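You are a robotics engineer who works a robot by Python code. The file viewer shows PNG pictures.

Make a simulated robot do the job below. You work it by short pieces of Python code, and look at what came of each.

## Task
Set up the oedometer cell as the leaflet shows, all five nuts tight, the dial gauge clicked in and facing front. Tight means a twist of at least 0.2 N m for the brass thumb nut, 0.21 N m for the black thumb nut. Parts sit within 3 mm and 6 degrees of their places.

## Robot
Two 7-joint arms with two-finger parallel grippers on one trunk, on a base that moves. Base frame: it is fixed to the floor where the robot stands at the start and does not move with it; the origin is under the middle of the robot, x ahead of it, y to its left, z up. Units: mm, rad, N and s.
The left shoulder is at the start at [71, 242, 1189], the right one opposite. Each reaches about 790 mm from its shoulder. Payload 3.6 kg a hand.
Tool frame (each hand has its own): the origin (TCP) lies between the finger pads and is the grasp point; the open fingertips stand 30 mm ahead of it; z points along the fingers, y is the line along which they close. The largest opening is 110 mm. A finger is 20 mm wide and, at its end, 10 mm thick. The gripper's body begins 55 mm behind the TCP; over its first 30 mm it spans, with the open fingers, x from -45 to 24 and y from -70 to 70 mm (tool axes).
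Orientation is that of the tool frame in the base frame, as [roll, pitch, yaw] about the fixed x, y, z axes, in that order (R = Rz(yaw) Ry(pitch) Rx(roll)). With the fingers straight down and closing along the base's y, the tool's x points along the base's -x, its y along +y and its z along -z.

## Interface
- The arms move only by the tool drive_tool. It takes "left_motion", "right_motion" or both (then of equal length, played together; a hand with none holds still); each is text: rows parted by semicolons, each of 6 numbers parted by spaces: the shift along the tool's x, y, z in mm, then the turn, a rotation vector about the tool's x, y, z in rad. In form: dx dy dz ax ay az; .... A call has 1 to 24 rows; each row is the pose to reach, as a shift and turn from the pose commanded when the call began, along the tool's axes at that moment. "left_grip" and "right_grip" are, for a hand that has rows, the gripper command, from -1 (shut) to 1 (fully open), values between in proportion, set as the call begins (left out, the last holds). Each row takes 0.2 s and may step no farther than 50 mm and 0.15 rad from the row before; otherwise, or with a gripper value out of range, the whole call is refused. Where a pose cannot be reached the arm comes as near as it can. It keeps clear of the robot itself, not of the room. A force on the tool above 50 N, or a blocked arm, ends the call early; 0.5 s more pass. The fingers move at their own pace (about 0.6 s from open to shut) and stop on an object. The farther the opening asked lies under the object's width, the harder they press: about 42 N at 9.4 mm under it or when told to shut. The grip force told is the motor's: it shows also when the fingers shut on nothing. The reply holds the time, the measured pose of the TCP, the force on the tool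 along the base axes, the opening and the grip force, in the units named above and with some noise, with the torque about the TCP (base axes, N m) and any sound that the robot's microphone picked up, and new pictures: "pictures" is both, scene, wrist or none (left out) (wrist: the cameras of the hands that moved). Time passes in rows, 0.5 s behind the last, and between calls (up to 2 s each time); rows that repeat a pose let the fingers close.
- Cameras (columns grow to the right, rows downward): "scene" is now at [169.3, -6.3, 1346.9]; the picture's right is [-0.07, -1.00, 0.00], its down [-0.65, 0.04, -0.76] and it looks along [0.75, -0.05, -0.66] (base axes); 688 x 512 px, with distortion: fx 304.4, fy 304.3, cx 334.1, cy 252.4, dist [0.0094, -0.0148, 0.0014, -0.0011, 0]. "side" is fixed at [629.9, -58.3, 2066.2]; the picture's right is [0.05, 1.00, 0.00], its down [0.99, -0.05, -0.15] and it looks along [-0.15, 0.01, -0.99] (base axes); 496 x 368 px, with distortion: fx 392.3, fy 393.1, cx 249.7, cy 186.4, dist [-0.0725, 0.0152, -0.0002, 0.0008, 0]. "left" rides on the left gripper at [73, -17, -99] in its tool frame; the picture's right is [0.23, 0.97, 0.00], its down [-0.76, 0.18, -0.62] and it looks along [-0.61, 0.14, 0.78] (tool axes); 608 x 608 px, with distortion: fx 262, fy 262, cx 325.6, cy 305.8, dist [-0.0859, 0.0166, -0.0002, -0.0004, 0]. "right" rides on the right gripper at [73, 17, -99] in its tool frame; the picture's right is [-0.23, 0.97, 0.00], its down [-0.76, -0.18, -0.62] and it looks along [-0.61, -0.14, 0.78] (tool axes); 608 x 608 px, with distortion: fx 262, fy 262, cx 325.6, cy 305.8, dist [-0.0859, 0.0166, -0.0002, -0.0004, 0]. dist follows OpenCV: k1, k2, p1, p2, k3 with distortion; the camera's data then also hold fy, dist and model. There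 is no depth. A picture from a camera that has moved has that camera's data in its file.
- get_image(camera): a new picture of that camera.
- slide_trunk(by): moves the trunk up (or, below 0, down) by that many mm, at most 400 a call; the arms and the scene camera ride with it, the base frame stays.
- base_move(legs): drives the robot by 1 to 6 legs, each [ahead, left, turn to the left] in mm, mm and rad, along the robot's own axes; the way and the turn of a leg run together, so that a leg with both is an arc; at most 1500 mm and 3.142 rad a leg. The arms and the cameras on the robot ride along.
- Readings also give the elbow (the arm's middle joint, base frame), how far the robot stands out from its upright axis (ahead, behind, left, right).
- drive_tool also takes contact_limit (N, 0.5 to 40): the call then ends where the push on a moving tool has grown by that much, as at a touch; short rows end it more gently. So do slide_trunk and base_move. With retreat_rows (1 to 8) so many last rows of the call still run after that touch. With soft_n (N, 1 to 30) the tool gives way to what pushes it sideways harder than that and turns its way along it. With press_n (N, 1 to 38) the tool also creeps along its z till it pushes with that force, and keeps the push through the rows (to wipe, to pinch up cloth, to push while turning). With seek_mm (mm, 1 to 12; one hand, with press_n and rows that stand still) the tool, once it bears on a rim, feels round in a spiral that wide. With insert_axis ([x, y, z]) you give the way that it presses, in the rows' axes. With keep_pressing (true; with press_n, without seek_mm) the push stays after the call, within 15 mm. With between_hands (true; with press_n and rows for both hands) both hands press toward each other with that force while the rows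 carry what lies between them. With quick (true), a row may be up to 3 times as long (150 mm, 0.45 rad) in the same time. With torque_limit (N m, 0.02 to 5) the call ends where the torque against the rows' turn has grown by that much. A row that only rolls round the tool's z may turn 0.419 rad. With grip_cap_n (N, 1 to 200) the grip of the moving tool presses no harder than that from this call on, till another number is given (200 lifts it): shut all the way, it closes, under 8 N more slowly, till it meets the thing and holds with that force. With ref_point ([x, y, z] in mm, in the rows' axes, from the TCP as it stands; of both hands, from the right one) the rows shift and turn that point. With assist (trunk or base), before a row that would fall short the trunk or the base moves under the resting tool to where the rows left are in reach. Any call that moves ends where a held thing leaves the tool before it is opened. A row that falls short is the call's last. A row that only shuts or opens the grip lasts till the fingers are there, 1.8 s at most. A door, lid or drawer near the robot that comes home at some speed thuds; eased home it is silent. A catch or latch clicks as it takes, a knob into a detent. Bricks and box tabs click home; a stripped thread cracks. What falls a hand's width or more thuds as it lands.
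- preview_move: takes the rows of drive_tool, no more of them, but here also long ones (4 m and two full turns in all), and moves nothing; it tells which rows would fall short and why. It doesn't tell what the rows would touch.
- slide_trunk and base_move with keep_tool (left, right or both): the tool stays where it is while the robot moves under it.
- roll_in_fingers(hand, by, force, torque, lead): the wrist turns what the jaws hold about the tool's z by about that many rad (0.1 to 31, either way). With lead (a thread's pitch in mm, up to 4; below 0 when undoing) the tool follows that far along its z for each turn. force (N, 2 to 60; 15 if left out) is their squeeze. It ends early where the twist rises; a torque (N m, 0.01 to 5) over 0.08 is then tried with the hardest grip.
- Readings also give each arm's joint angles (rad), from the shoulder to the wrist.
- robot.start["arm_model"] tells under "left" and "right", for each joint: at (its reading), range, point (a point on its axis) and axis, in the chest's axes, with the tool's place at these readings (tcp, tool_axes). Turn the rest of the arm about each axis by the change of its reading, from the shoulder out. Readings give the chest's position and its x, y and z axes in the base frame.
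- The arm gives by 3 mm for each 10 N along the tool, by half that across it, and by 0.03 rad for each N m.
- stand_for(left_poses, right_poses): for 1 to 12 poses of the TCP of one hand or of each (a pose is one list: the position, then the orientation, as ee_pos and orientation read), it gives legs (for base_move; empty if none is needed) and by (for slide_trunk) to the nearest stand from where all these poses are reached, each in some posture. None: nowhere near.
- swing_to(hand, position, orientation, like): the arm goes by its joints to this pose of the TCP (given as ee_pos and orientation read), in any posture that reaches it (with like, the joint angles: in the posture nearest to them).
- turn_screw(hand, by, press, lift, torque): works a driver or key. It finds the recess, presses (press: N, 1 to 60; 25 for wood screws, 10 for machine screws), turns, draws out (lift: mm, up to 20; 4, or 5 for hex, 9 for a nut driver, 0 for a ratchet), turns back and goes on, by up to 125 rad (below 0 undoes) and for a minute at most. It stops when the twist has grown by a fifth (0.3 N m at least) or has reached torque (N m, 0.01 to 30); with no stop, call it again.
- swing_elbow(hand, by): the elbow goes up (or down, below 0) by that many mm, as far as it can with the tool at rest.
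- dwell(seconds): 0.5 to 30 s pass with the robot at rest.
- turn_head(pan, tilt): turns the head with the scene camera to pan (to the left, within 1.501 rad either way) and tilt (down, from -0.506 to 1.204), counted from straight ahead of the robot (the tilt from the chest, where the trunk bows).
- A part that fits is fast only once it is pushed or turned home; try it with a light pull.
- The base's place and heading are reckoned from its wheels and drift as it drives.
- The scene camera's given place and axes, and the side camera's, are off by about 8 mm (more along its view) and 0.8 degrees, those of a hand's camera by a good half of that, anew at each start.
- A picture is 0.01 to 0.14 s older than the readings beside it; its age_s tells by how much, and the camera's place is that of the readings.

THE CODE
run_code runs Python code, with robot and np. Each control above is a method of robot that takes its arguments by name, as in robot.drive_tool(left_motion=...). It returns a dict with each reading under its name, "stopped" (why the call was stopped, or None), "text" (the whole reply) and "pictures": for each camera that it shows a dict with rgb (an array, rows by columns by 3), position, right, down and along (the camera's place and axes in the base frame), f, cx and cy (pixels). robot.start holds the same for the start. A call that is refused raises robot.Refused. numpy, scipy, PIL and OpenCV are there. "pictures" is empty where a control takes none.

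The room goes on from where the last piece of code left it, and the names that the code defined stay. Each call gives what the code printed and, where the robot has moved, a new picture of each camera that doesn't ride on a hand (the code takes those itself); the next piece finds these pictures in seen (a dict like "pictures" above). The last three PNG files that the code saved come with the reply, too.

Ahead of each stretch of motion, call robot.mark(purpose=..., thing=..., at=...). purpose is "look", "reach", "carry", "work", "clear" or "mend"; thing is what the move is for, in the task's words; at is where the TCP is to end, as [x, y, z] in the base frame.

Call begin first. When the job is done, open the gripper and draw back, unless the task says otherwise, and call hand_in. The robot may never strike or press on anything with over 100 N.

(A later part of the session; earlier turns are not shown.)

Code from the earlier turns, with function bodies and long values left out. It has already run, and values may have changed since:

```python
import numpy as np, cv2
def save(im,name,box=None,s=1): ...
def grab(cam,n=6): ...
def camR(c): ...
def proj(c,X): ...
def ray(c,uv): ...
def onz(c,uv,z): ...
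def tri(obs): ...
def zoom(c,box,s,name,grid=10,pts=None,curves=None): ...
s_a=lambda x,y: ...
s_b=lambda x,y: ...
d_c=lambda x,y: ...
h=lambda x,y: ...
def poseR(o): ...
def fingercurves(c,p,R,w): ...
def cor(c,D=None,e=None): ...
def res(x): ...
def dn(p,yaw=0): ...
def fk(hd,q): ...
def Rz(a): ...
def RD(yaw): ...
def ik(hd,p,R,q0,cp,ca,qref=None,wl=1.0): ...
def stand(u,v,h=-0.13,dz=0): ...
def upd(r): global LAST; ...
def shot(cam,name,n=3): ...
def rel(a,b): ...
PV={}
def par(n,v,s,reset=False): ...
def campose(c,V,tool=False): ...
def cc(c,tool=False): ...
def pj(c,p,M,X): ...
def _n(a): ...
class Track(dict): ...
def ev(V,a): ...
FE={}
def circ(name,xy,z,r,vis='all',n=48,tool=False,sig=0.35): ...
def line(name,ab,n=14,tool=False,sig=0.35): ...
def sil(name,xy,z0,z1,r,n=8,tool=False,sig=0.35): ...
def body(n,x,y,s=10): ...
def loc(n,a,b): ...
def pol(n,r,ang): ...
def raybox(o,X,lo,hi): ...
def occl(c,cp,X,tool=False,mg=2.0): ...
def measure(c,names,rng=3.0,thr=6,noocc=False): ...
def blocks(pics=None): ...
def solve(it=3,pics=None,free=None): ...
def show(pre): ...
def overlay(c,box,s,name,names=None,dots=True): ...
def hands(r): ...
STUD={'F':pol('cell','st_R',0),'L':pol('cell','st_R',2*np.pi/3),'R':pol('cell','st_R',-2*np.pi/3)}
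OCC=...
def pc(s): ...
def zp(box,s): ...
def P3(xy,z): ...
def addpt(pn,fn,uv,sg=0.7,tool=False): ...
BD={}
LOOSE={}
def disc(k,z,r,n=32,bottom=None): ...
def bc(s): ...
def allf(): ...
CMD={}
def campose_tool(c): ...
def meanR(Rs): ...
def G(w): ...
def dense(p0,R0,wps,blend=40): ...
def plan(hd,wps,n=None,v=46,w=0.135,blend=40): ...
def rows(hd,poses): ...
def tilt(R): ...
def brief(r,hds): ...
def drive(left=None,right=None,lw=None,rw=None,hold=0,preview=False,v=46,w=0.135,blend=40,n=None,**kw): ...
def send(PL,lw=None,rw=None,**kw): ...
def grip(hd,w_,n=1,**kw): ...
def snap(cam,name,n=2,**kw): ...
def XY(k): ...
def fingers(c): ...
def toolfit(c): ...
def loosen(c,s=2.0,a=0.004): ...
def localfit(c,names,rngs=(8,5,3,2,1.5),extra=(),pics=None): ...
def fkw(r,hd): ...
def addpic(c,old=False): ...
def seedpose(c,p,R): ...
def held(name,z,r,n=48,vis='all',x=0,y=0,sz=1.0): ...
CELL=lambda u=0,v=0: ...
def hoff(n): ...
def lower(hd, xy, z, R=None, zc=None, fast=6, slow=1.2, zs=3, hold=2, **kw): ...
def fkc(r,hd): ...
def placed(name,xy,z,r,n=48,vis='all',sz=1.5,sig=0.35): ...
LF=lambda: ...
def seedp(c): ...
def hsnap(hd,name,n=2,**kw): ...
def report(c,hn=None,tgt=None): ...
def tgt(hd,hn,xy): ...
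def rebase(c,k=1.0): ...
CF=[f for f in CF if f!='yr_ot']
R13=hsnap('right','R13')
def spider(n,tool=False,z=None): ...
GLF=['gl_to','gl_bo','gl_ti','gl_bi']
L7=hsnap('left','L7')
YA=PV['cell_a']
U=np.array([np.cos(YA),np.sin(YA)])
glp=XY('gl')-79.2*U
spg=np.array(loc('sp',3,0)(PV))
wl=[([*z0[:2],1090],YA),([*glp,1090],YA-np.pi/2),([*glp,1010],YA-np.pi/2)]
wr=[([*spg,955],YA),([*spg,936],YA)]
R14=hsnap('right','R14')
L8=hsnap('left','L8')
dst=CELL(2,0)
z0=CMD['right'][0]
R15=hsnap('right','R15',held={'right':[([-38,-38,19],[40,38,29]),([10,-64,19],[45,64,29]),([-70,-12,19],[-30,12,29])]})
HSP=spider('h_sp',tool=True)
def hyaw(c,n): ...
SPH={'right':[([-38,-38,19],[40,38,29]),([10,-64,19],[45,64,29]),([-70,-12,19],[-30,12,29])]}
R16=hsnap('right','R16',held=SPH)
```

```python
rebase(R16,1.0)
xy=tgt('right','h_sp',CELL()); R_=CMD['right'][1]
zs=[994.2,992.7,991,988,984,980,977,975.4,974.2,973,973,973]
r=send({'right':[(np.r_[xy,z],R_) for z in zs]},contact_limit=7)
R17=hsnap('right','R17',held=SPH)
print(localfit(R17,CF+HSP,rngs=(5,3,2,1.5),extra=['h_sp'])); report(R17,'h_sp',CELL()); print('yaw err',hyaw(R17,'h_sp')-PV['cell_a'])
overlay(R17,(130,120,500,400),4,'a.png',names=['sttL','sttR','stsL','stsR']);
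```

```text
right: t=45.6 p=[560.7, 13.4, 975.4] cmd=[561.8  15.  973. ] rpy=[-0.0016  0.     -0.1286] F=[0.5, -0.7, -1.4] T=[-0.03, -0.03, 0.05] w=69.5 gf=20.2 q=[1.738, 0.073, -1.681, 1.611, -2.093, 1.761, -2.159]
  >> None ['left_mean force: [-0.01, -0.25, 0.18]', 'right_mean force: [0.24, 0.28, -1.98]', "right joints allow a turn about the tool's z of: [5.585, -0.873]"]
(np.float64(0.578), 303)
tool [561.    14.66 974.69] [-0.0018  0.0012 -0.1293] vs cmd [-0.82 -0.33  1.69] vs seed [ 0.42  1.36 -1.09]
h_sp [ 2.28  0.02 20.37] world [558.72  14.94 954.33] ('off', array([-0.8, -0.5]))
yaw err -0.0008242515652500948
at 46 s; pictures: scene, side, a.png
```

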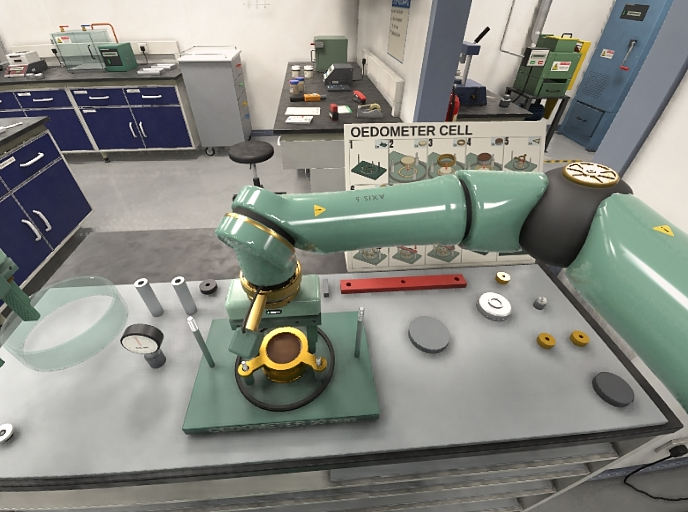

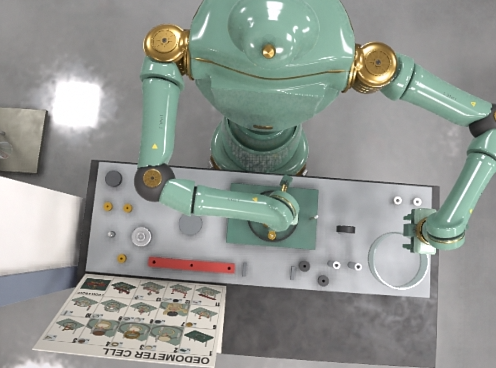

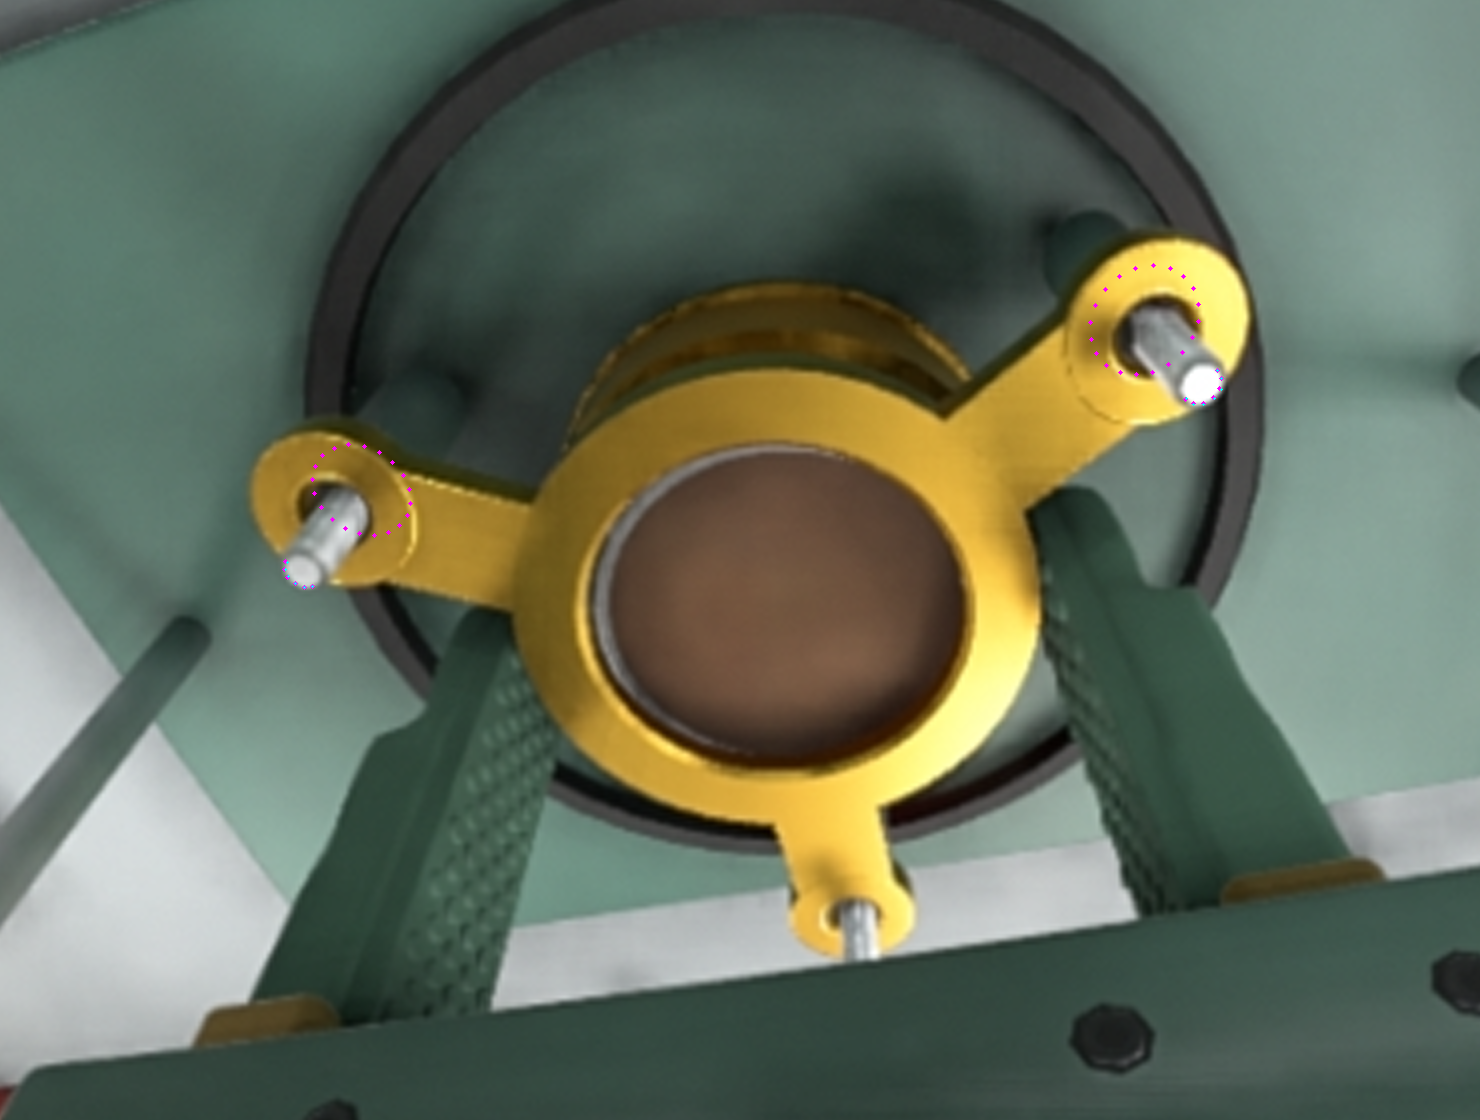

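```python
rebase(R17,1.0)
xy=tgt('right','h_sp',CELL()+[0.2,0]); 
r=send({'right':[(np.r_[xy,z],R_) for z in (973.7,972.7,971.7,971.7,971.7)]},contact_limit=5)
R18=hsnap('right','R18',held=SPH)
CF2=[f for f in CF if not f.startswith(('sts','stp'))]
print(localfit(R18,CF2+HSP,rngs=(5,3,2,1.5),extra=['h_sp'])); report(R18,'h_sp',CELL())
overlay(R18,(130,120,500,400),4,'a.png',names=['sttL','sttR']);
```

```text
right: t=47.1 p=[562.6, 15.9, 973.4] cmd=[562.   15.1 973.4] rpy=[-0.0016  0.002  -0.1286] F=[-0.9, -1.2, -1.4] T=[0.02, 0.0, 0.0] w=69.5 gf=20.6 q=[1.737, 0.066, -1.684, 1.597, -2.091, 1.758, -2.164]
  >> stopped in row 5 (right hand): the force on the tool changed by as much as was asked; the commanded pose now lies on the row's line, as far along as the tool got ['left_mean force: [0.13, 0.41, -0.31]', 'right_mean force: [-0.49, 1.0, 2.9]', "right joints allow a turn about the tool's z of: [5.585, -0.873]", "stopped in row 5 (right hand): the force on the tool changed by as much as was asked; the commanded pose now lies on the row's line, as far along as the tool got"]
(np.float64(0.576), 307)
tool [562.47  16.35 973.34] [-0.0016  0.0023 -0.1294] vs cmd [ 0.5   1.23 -0.04] vs seed [-0.07  1.08 -0.84]
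h_sp [ 2.24  0.06 20.34] world [560.2   16.68 953.  ] ('off', array([0.69, 1.24]))
at 47 s; pictures: scene, side, a.png
```

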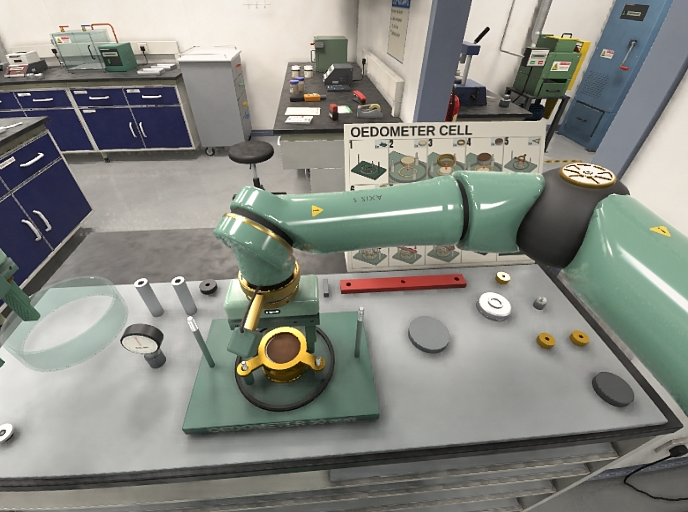

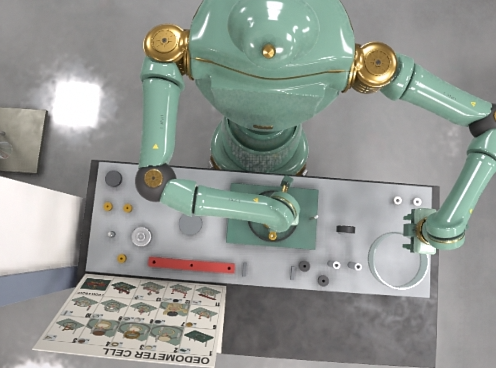

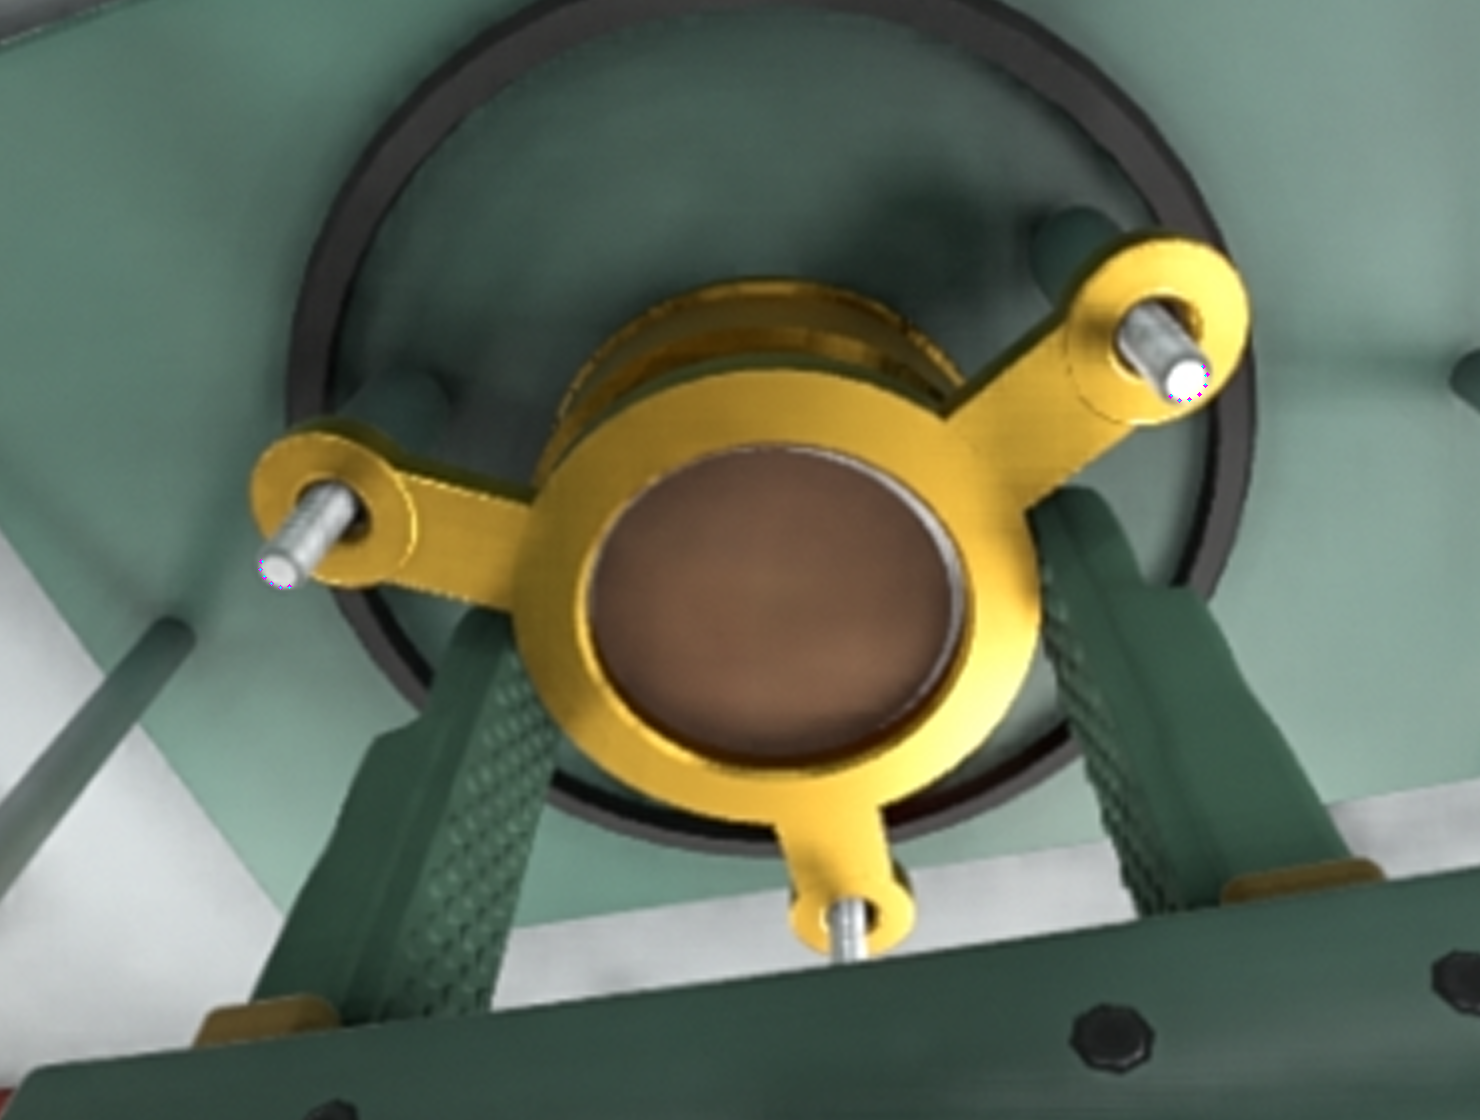

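```python
robot.mark(purpose='clear',thing='three-armed clamp',at=[*CELL(),1080])
grip('right',81)
R19=hsnap('right','R19',n=6)
par('p_sp_x',560.2,2,True);par('p_sp_y',16.6,2,True);par('p_sp_z',953,1,True);par('p_sp_a',YA,0.03,True)
PSP=spider('p_sp')
print(localfit(R19,CF2+PSP,rngs=(5,3,2,1.5),extra=['p_sp'])); show('p_sp'); report(R19)
rebase(R19,0.7)
zoom(R19,(405,175,455,230),18,'b.png',grid=0)
YN=-0.75
z0=CMD['right'][0]
robot.mark(purpose='reach',thing='brass thumb nut',at=[*XY('b1'),931.5])
up=[([*z0[:2],1010],YA)]
wr=[([*z0[:2],1080],YA),([*XY('b1'),1080],YN),([*XY('b1'),962],YN)]
PLn=plan('right',wr,blend=65)
print([p.round(0).tolist() for p,_ in PLn[:4]])
print(robot.preview_move(right_motion=rows('right',PLn))['text'])
```

```text
right: t=47.8 p=[562.6, 15.6, 973.5] cmd=[562.   15.1 973.4] rpy=[-0.0016  0.002  -0.1286] F=[-1.0, -0.1, -0.9] T=[0.01, 0.01, 0.01] w=80.7 gf=0.1 q=[1.737, 0.066, -1.684, 1.599, -2.089, 1.758, -2.164]
  >> None ['left_mean force: [-0.26, -0.13, 0.37]', 'right_mean force: [-0.15, 0.0, -0.42]', "right joints allow a turn about the tool's z of: [5.585, -0.873]"]
(np.float64(0.568), 361)
p_sp_x=560.22(0.055)  p_sp_y=16.63(0.056)  p_sp_z=952.99(0.11)  p_sp_a=-0.1294(0.00086)
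tool [562.48  16.14 973.35] [-0.0018  0.0025 -0.1293] vs cmd [ 0.51  1.02 -0.03] vs seed [ 0.28  0.94 -0.88]
[[562.0, 16.0, 986.0], [562.0, 15.0, 1025.0], [560.0, -3.0, 1066.0], [556.0, -45.0, 1080.0]]
every row is in reach
at 48 s; pictures: scene, side, b.png
```

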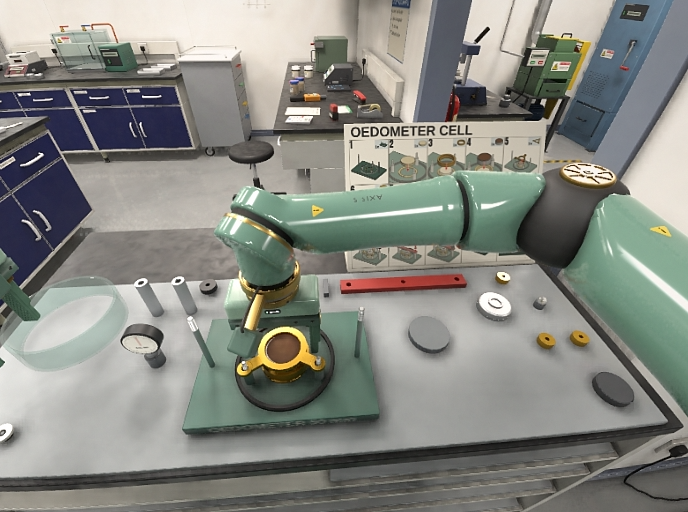

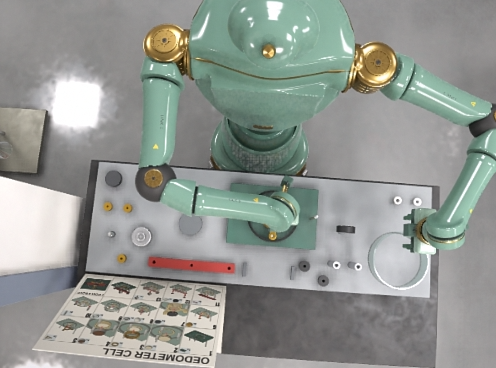

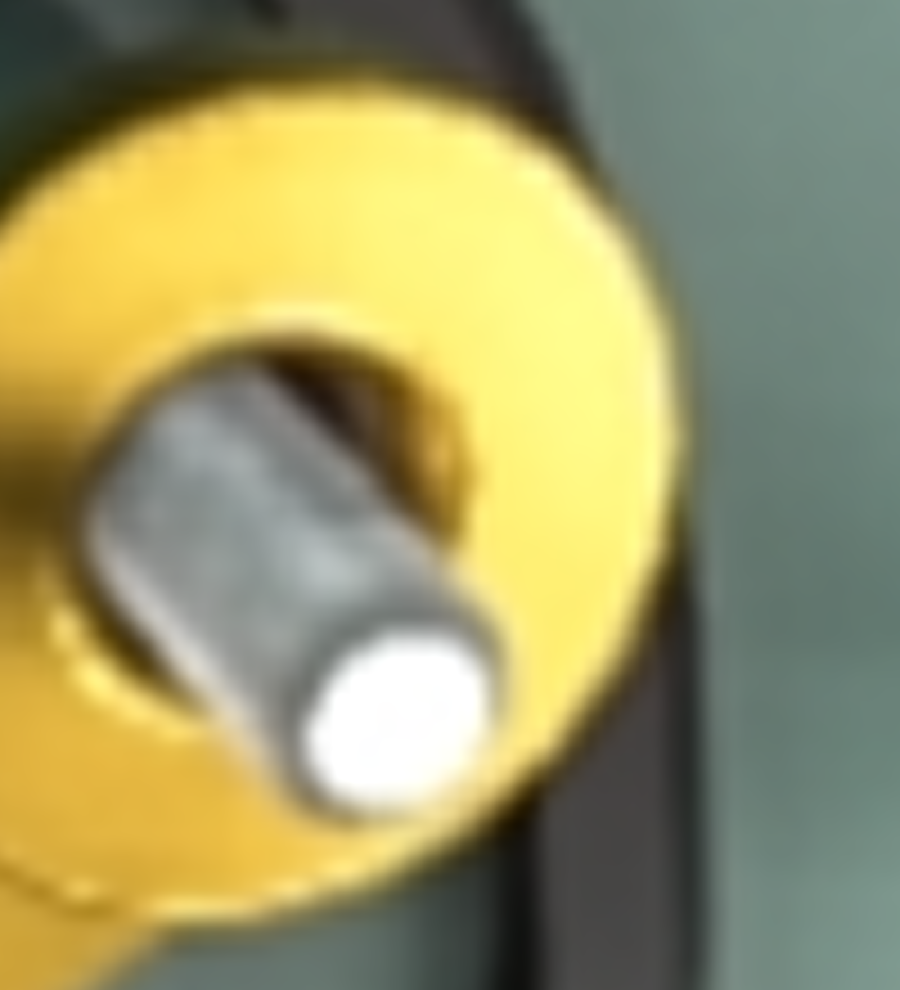

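```python
drive(right=wr,blend=65)
R20=hsnap('right','R20')
for k in ('b1','b2','b3'):
    for f in LOOSE[k]: FE[f]['col']=[0.7,0,-0.7]
print(localfit(R20,LF()+CF2,rngs=(5,3,2,1.5))); report(R20)
overlay(R20,(0,100,608,400),2.5,'a.png');
overlay(R20,(230,200,370,300),10,'b.png',dots=False,names=[]);
```

```text
right: t=51.1 p=[515.0, -417.3, 962.1] cmd=[ 514.7 -415.1  962. ] rpy=[-0.0026  0.001  -0.7456] F=[0.6, 1.4, 0.5] T=[0.0, 0.02, -0.01] w=80.7 gf=0.0 q=[1.833, 1.269, -1.827, 1.918, -2.11, 1.712, -2.409]
  >> None ["right joints allow a turn about the tool's z of: [5.585, -0.524]"]
(np.float64(0.671), 145)
tool [ 515.1  -416.89  960.5 ] [-0.0028  0.0002 -0.745 ] vs cmd [ 0.45 -1.83 -1.5 ] vs seed [ 0.39  0.06 -1.35]
at 51 s; pictures: scene, side, a.png, b.png
```

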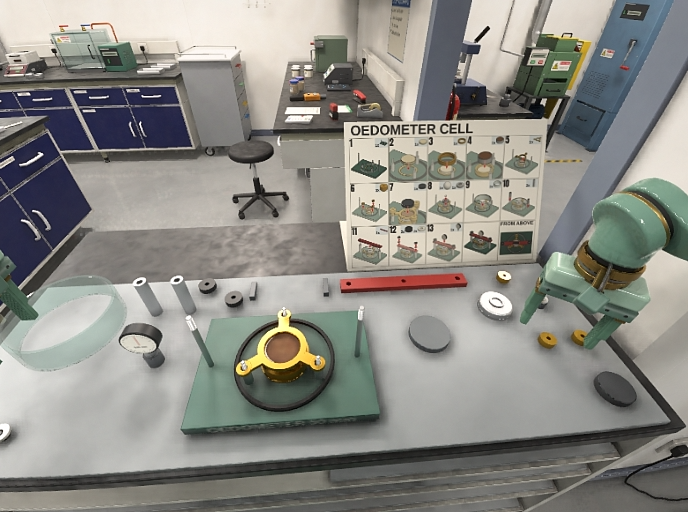

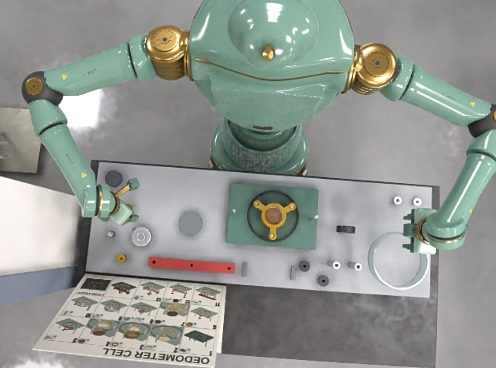

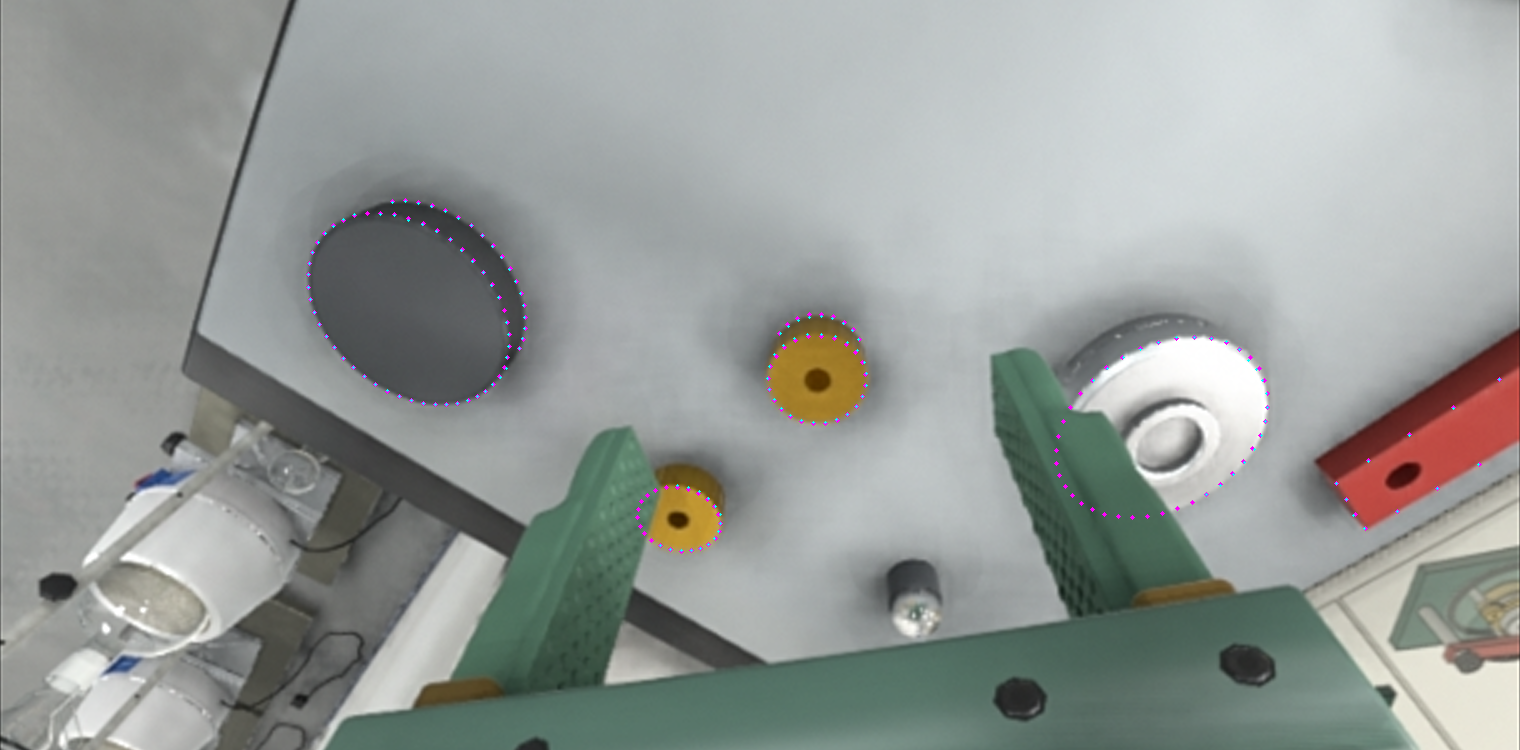

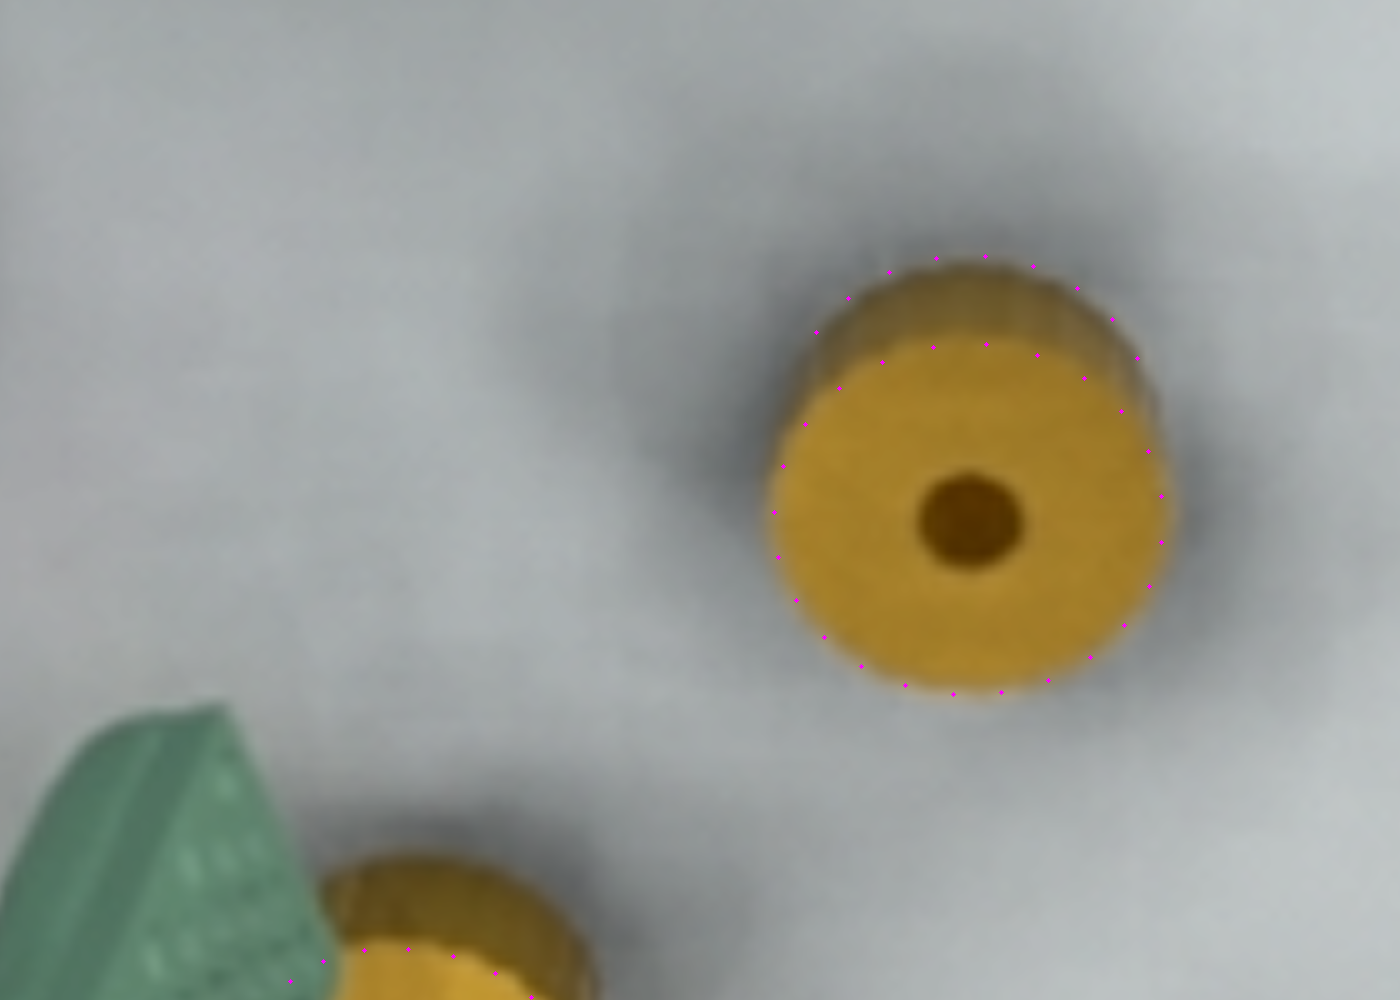

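```python
par('b_ri',3.2,0.5); PV['b_r']=12.4
for k in ('b1','b2','b3'):
    circ(k+'_h',BD[k],'b_z','b_ri',n=12); LOOSE[k].append(k+'_h'); FE[k+'_t'].pop('col')
for rng in (2,1.5):
    measure(R20,LF()+CF2,rng)
    solve(2,pics=['R20','R8','R2','R1','S1','R13','R14'],free=lambda k:k.startswith(('e_R20','b1_','b2_','b_','cap_','dark_')) and not (k.startswith('e_') and len(k)!=7))
show('b1 b2 b_ cap dark'); report(R20)
rebase(R20,0.8)
drive(right=[([*XY('b1'),932],YN)],v=20,rw=38)
grip('right',19.5)
LOOSE.pop('b1')
SX=lambda k:np.array(STUD[k](PV))
robot.mark(purpose='carry',thing='brass thumb nut',at=[*SX('R'),1002])
z0=CMD['right'][0]
drive(right=[([*z0[:2],1085],YN),([*SX('R'),1085],YA),([*SX('R'),1009],YA)],blend=55)
NH={'right':[([-14,-14,21],[14,14,36])]}
R21=hsnap('right','R21',held=NH)
def heldnut(n,z,r,ri):
    held(n,z,r,n=32); circ(n+'_h',lambda V:(V[n+'_x'],V[n+'_y']),n+'_z',ri,n=12,tool=True); FE[n+'_h']['noocc']=True; return [n,n+'_h']
HN=heldnut('h_n1',932-PV['b_z'],'b_r','b_ri')
OCC.append((lambda V:(V['p_sp_x'],V['p_sp_y']),'pl_z',953,36))
for k in STUD: OCC.append((STUD[k],947.5,953,11))
print(localfit(R21,CF2+PSP+HN,rngs=(6,4,3,2,1.5),extra=['h_n1'])); report(R21,'h_n1',SX('R'))
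overlay(R21,(160,100,560,400),3.7,'a.png');
```

```text
dark_x=422.60(0.053)  dark_y=-458.26(0.12)  b1_x=514.52(0.049)  b1_y=-414.78(0.1)  b2_x=506.90(0.068)  b2_y=-474.69(0.13)  cap_x=600.60(0.16)  cap_y=-375.00(0.15)  dark_z=908.06(0.1)  b_z=911.01(0.076)  cap_z=909.32(0.17)  cap_z2=913.49(1.6)  dark_r=24.57(0.037)  b_r=12.21(0.027)  cap_r=28.71(0.081)  b_ri=3.16(0.06)
tool [ 515.18 -417.04  960.43] [-0.0022  0.0012 -0.7446] vs cmd [ 0.52 -1.97 -1.57] vs seed [ 0.47 -0.09 -1.42]
right: t=52.2 p=[514.9, -414.8, 932.5] cmd=[ 514.5 -414.8  932. ] rpy=[-0.0026  0.001  -0.7436] F=[-0.4, -1.0, -0.5] T=[-0.03, -0.01, -0.02] w=37.8 gf=0.0 q=[1.763, 1.255, -1.836, 1.906, -2.115, 1.625, -2.365]
  >> None ["right joints allow a turn about the tool's z of: [5.411, -0.698]"]
right: t=52.9 p=[514.6, -414.6, 932.8] cmd=[ 514.5 -414.8  932. ] rpy=[-0.0046  0.001  -0.7456] F=[-0.4, -0.5, 1.1] T=[-0.03, 0.09, 0.0] w=23.7 gf=17.1 q=[1.763, 1.255, -1.836, 1.906, -2.115, 1.627, -2.365]
  >> None ['left_mean force: [0.19, -0.14, 0.1]', 'right_mean force: [-0.39, -0.07, 0.46]', "right joints allow a turn about the tool's z of: [5.411, -0.698]"]
right: t=56.4 p=[523.1, -26.4, 1007.8] cmd=[ 524.2  -30.8 1009. ] rpy=[-0.0006  0.001  -0.1296] F=[0.9, 0.1, -0.6] T=[0.0, -0.02, -0.04] w=23.7 gf=16.8 q=[1.796, 0.232, -1.648, 1.866, -2.07, 1.805, -2.087]
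  >> None ["right joints allow a turn about the tool's z of: [5.585, -0.873]"]
(np.float64(0.6), 300)
tool [ 523.29  -26.72 1008.51] [-0.0022 -0.0003 -0.1272] vs cmd [-0.91  4.05 -0.49] vs seed [0.37 1.07 1.04]
h_n1 [ 1.84 -0.14 19.  ] world [521.45 -26.67 989.51] ('off', array([-2.75,  4.11]))
at 56 s; pictures: scene, side, a.png
```

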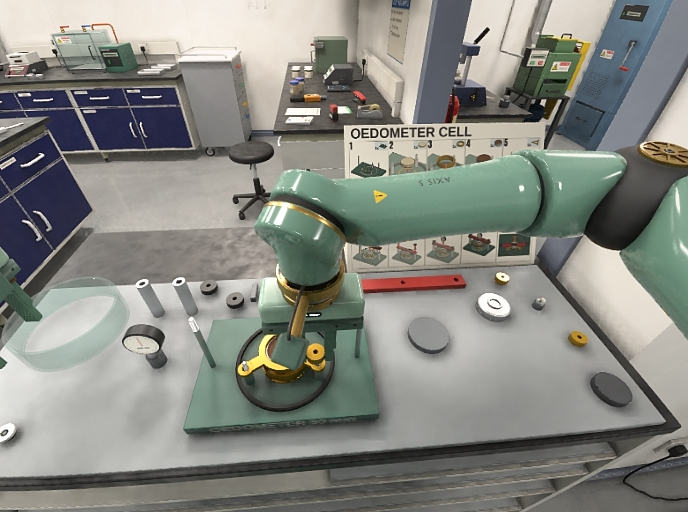

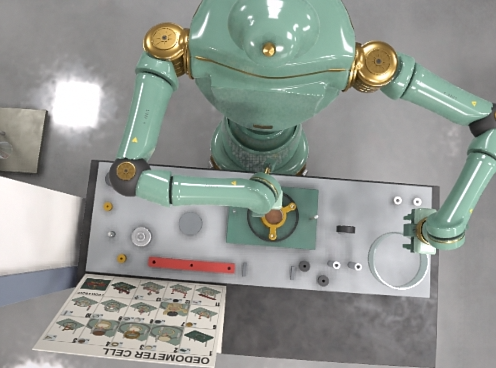

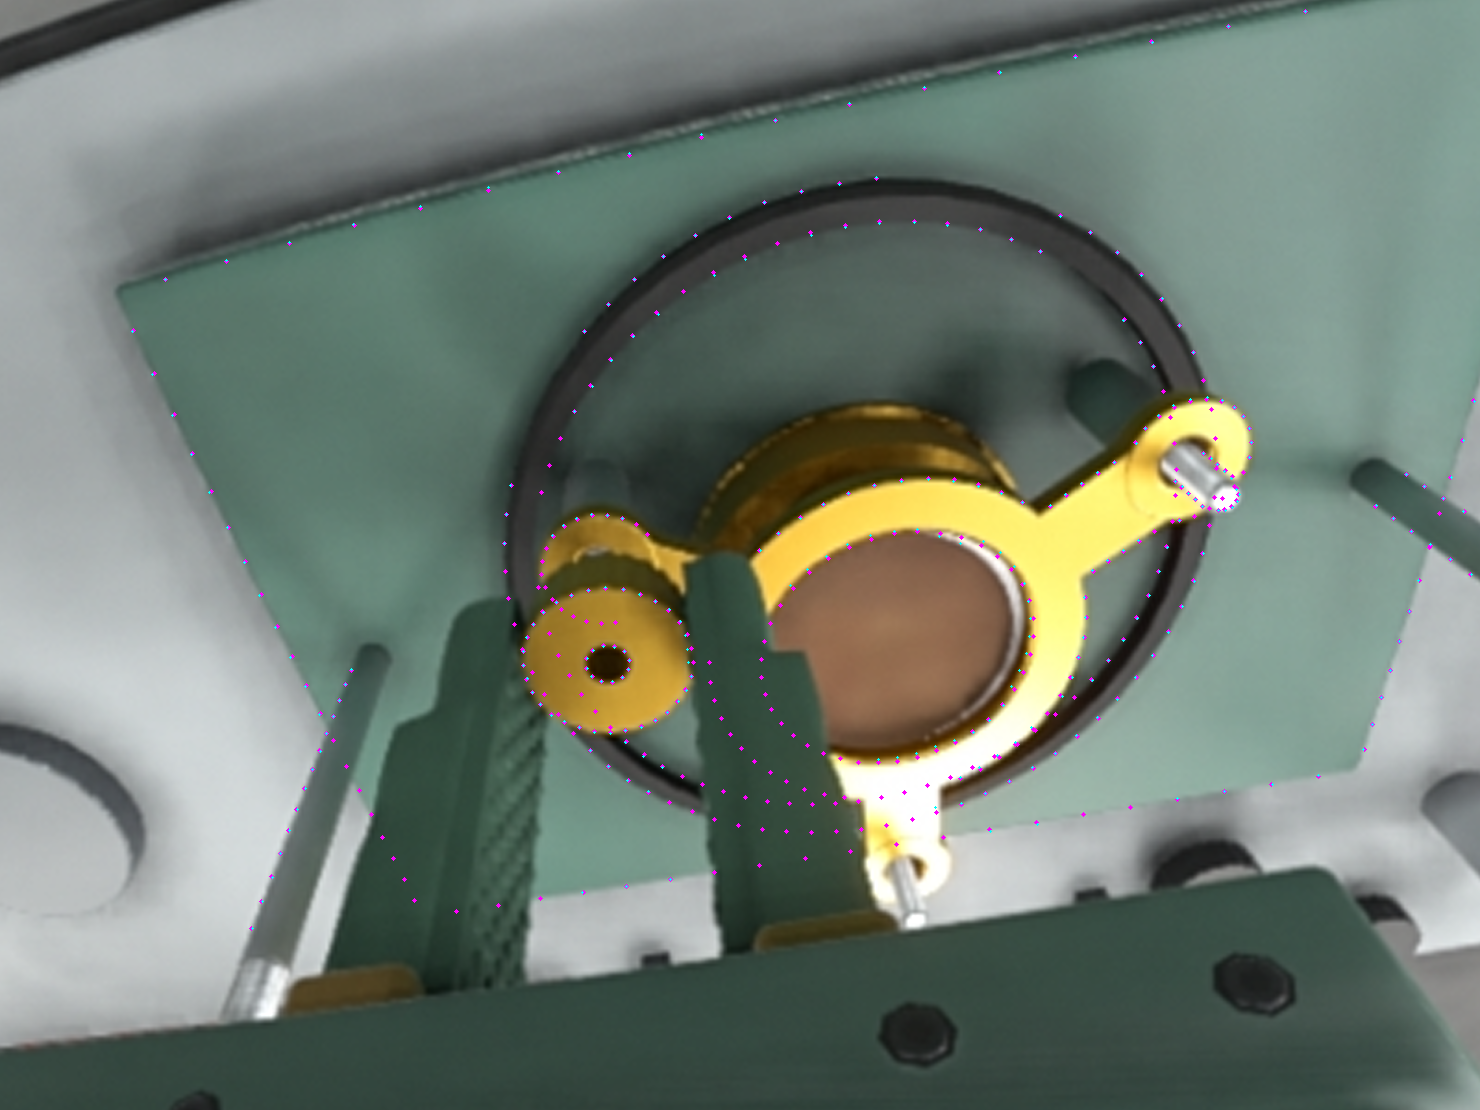

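```python
par('h_n1_z',20.6,0.05,True)
print(localfit(R21,CF2+PSP+HN,rngs=(3,2,1.5),extra=['h_n1'])); report(R21,'h_n1',SX('R'))
rebase(R21,0.85)
drive(right=[([*tgt('right','h_n1',SX('R')),1005],YA)],n=2)
R22=hsnap('right','R22',held=NH)
print(localfit(R22,CF2+PSP+HN,rngs=(5,3,2,1.5),extra=['h_n1'])); report(R22,'h_n1',SX('R'))
overlay(R22,(250,200,400,320),9,'a.png',names=['sttR','stsR']);
```

```text
(np.float64(0.636), 300)
tool [ 523.29  -26.72 1008.51] [-0.0022 -0.0003 -0.1272] vs cmd [-0.91  4.05 -0.49] vs seed [0.37 1.07 1.04]
h_n1 [ 0.86 -0.42 20.58] world [522.38 -27.07 987.93] ('off', array([-1.82,  3.7 ]))
right: t=57.0 p=[524.3, -32.2, 1005.7] cmd=[ 525.1  -30.5 1005. ] rpy=[-0.0026  0.002  -0.1276] F=[0.0, 0.3, -0.9] T=[0.0, 0.01, 0.0] w=23.7 gf=16.5 q=[1.792, 0.244, -1.651, 1.871, -2.072, 1.799, -2.093]
  >> None ["right joints allow a turn about the tool's z of: [5.585, -0.873]"]
(np.float64(0.649), 303)
tool [ 524.66  -31.76 1005.73] [-0.0016  0.0024 -0.1284] vs cmd [-0.45 -1.3   0.73] vs seed [0.17 0.34 0.4 ]
h_n1 [ 0.86 -0.42 20.58] world [523.7  -32.09 985.15] ('off', array([-0.5 , -1.32]))
at 57 s; pictures: scene, side, a.png
```

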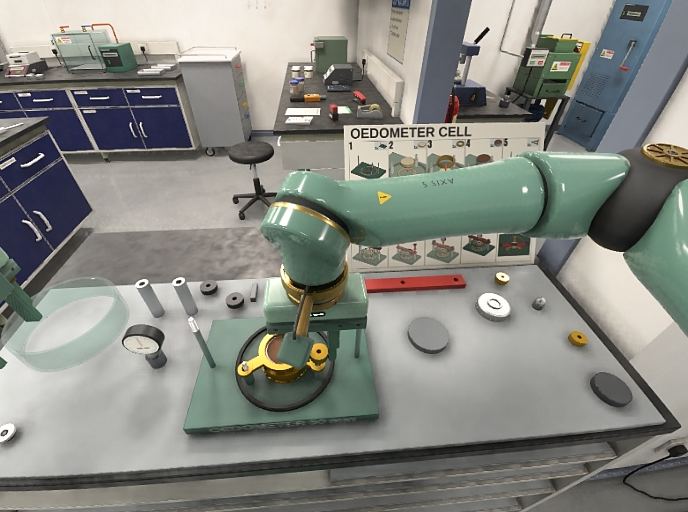

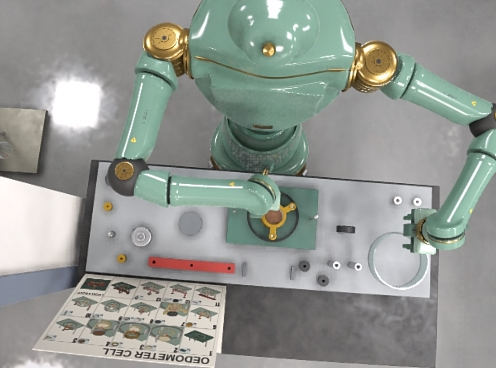

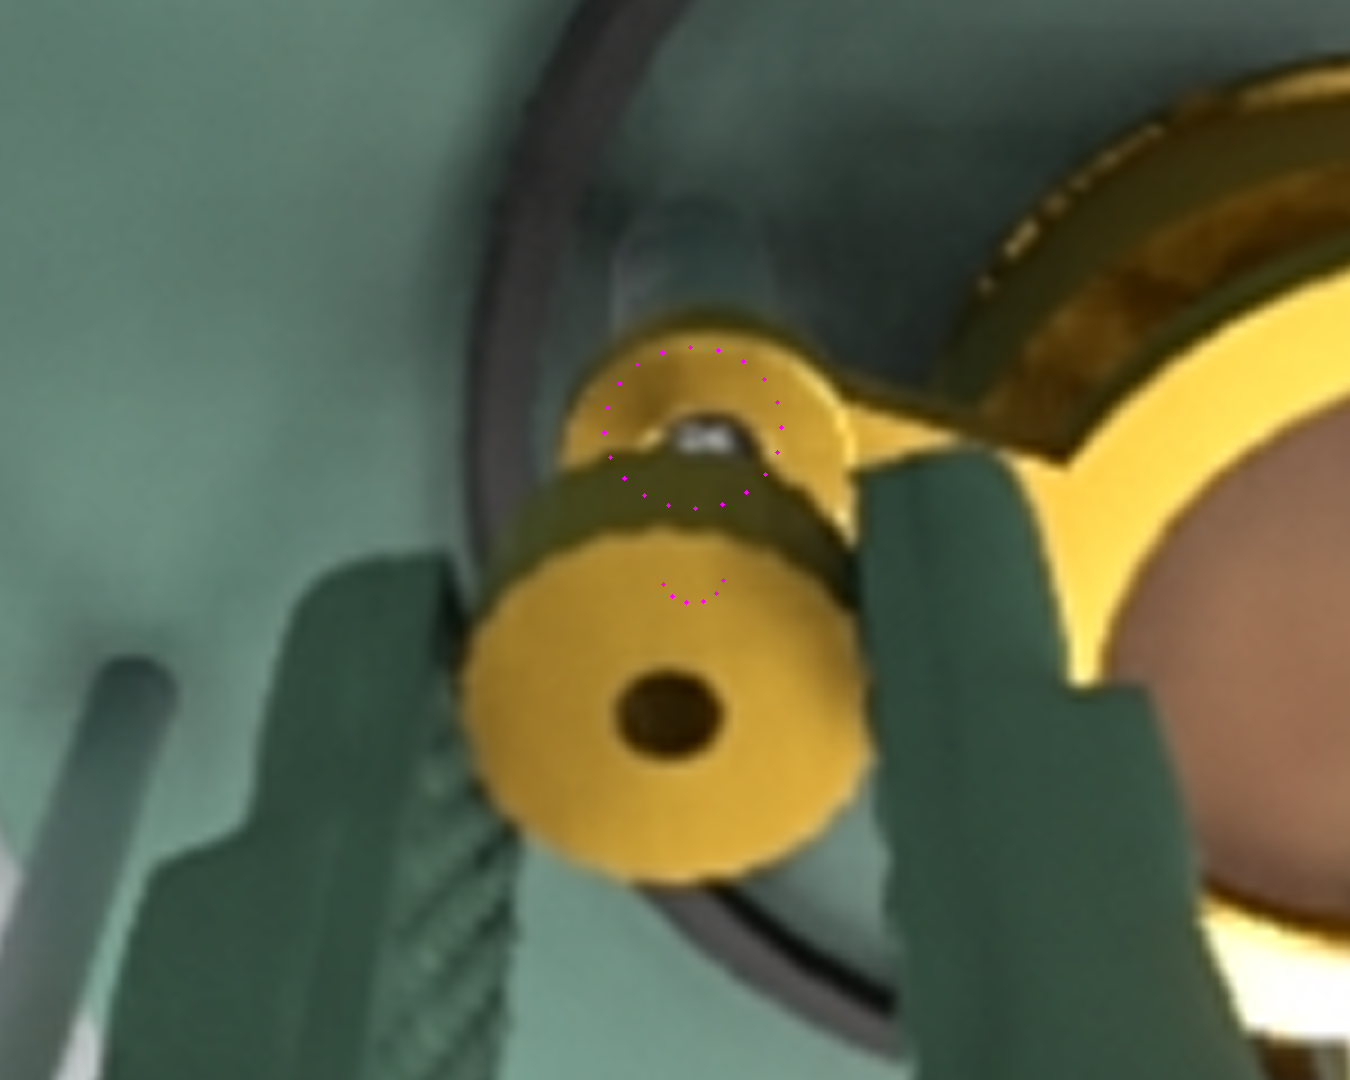

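```python
rebase(R22,0.7)
xy=tgt('right','h_n1',SX('R')); R_=CMD['right'][1]
r=send({'right':[(np.r_[xy,z],R_) for z in np.r_[np.arange(1004.3,997,-1.4),np.arange(995,986,-2.)]]},contact_limit=4)
R23=hsnap('right','R23',held=NH)
print(localfit(R23,CF2+PSP+HN,rngs=(5,3,2,1.5),extra=['h_n1'])); report(R23,'h_n1',SX('R'))
overlay(R23,(250,200,400,320),9,'a.png',names=['sttR','stsR']);
```

```text
right: t=59.6 p=[526.0, -31.0, 993.8] cmd=[525.1 -30.5 993.8] rpy=[-0.0026  0.     -0.1256] F=[2.2, -0.9, -0.2] T=[-0.02, -0.04, 0.02] w=23.6 gf=16.7 q=[1.773, 0.239, -1.67, 1.866, -2.089, 1.777, -2.082]
  >> stopped in row 11 (right hand): the force on the tool changed by as much as was asked; the commanded pose now lies on the row's line, as far along as the tool got ["right joints allow a turn about the tool's z of: [5.585, -1.047]", "stopped in row 11 (right hand): the force on the tool changed by as much as was asked; the commanded pose now lies on the row's line, as far along as the tool got"]
(np.float64(0.664), 276)
tool [525.59 -30.74 993.31] [-0.0014  0.0008 -0.1278] vs cmd [ 0.49 -0.27 -0.53] vs seed [ 0.09  0.35 -0.05]
h_n1 [ 0.9  -0.37 20.58] world [524.63 -31.02 972.73] ('off', array([ 0.43, -0.25]))
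at 60 s; pictures: scene, side, a.png
```

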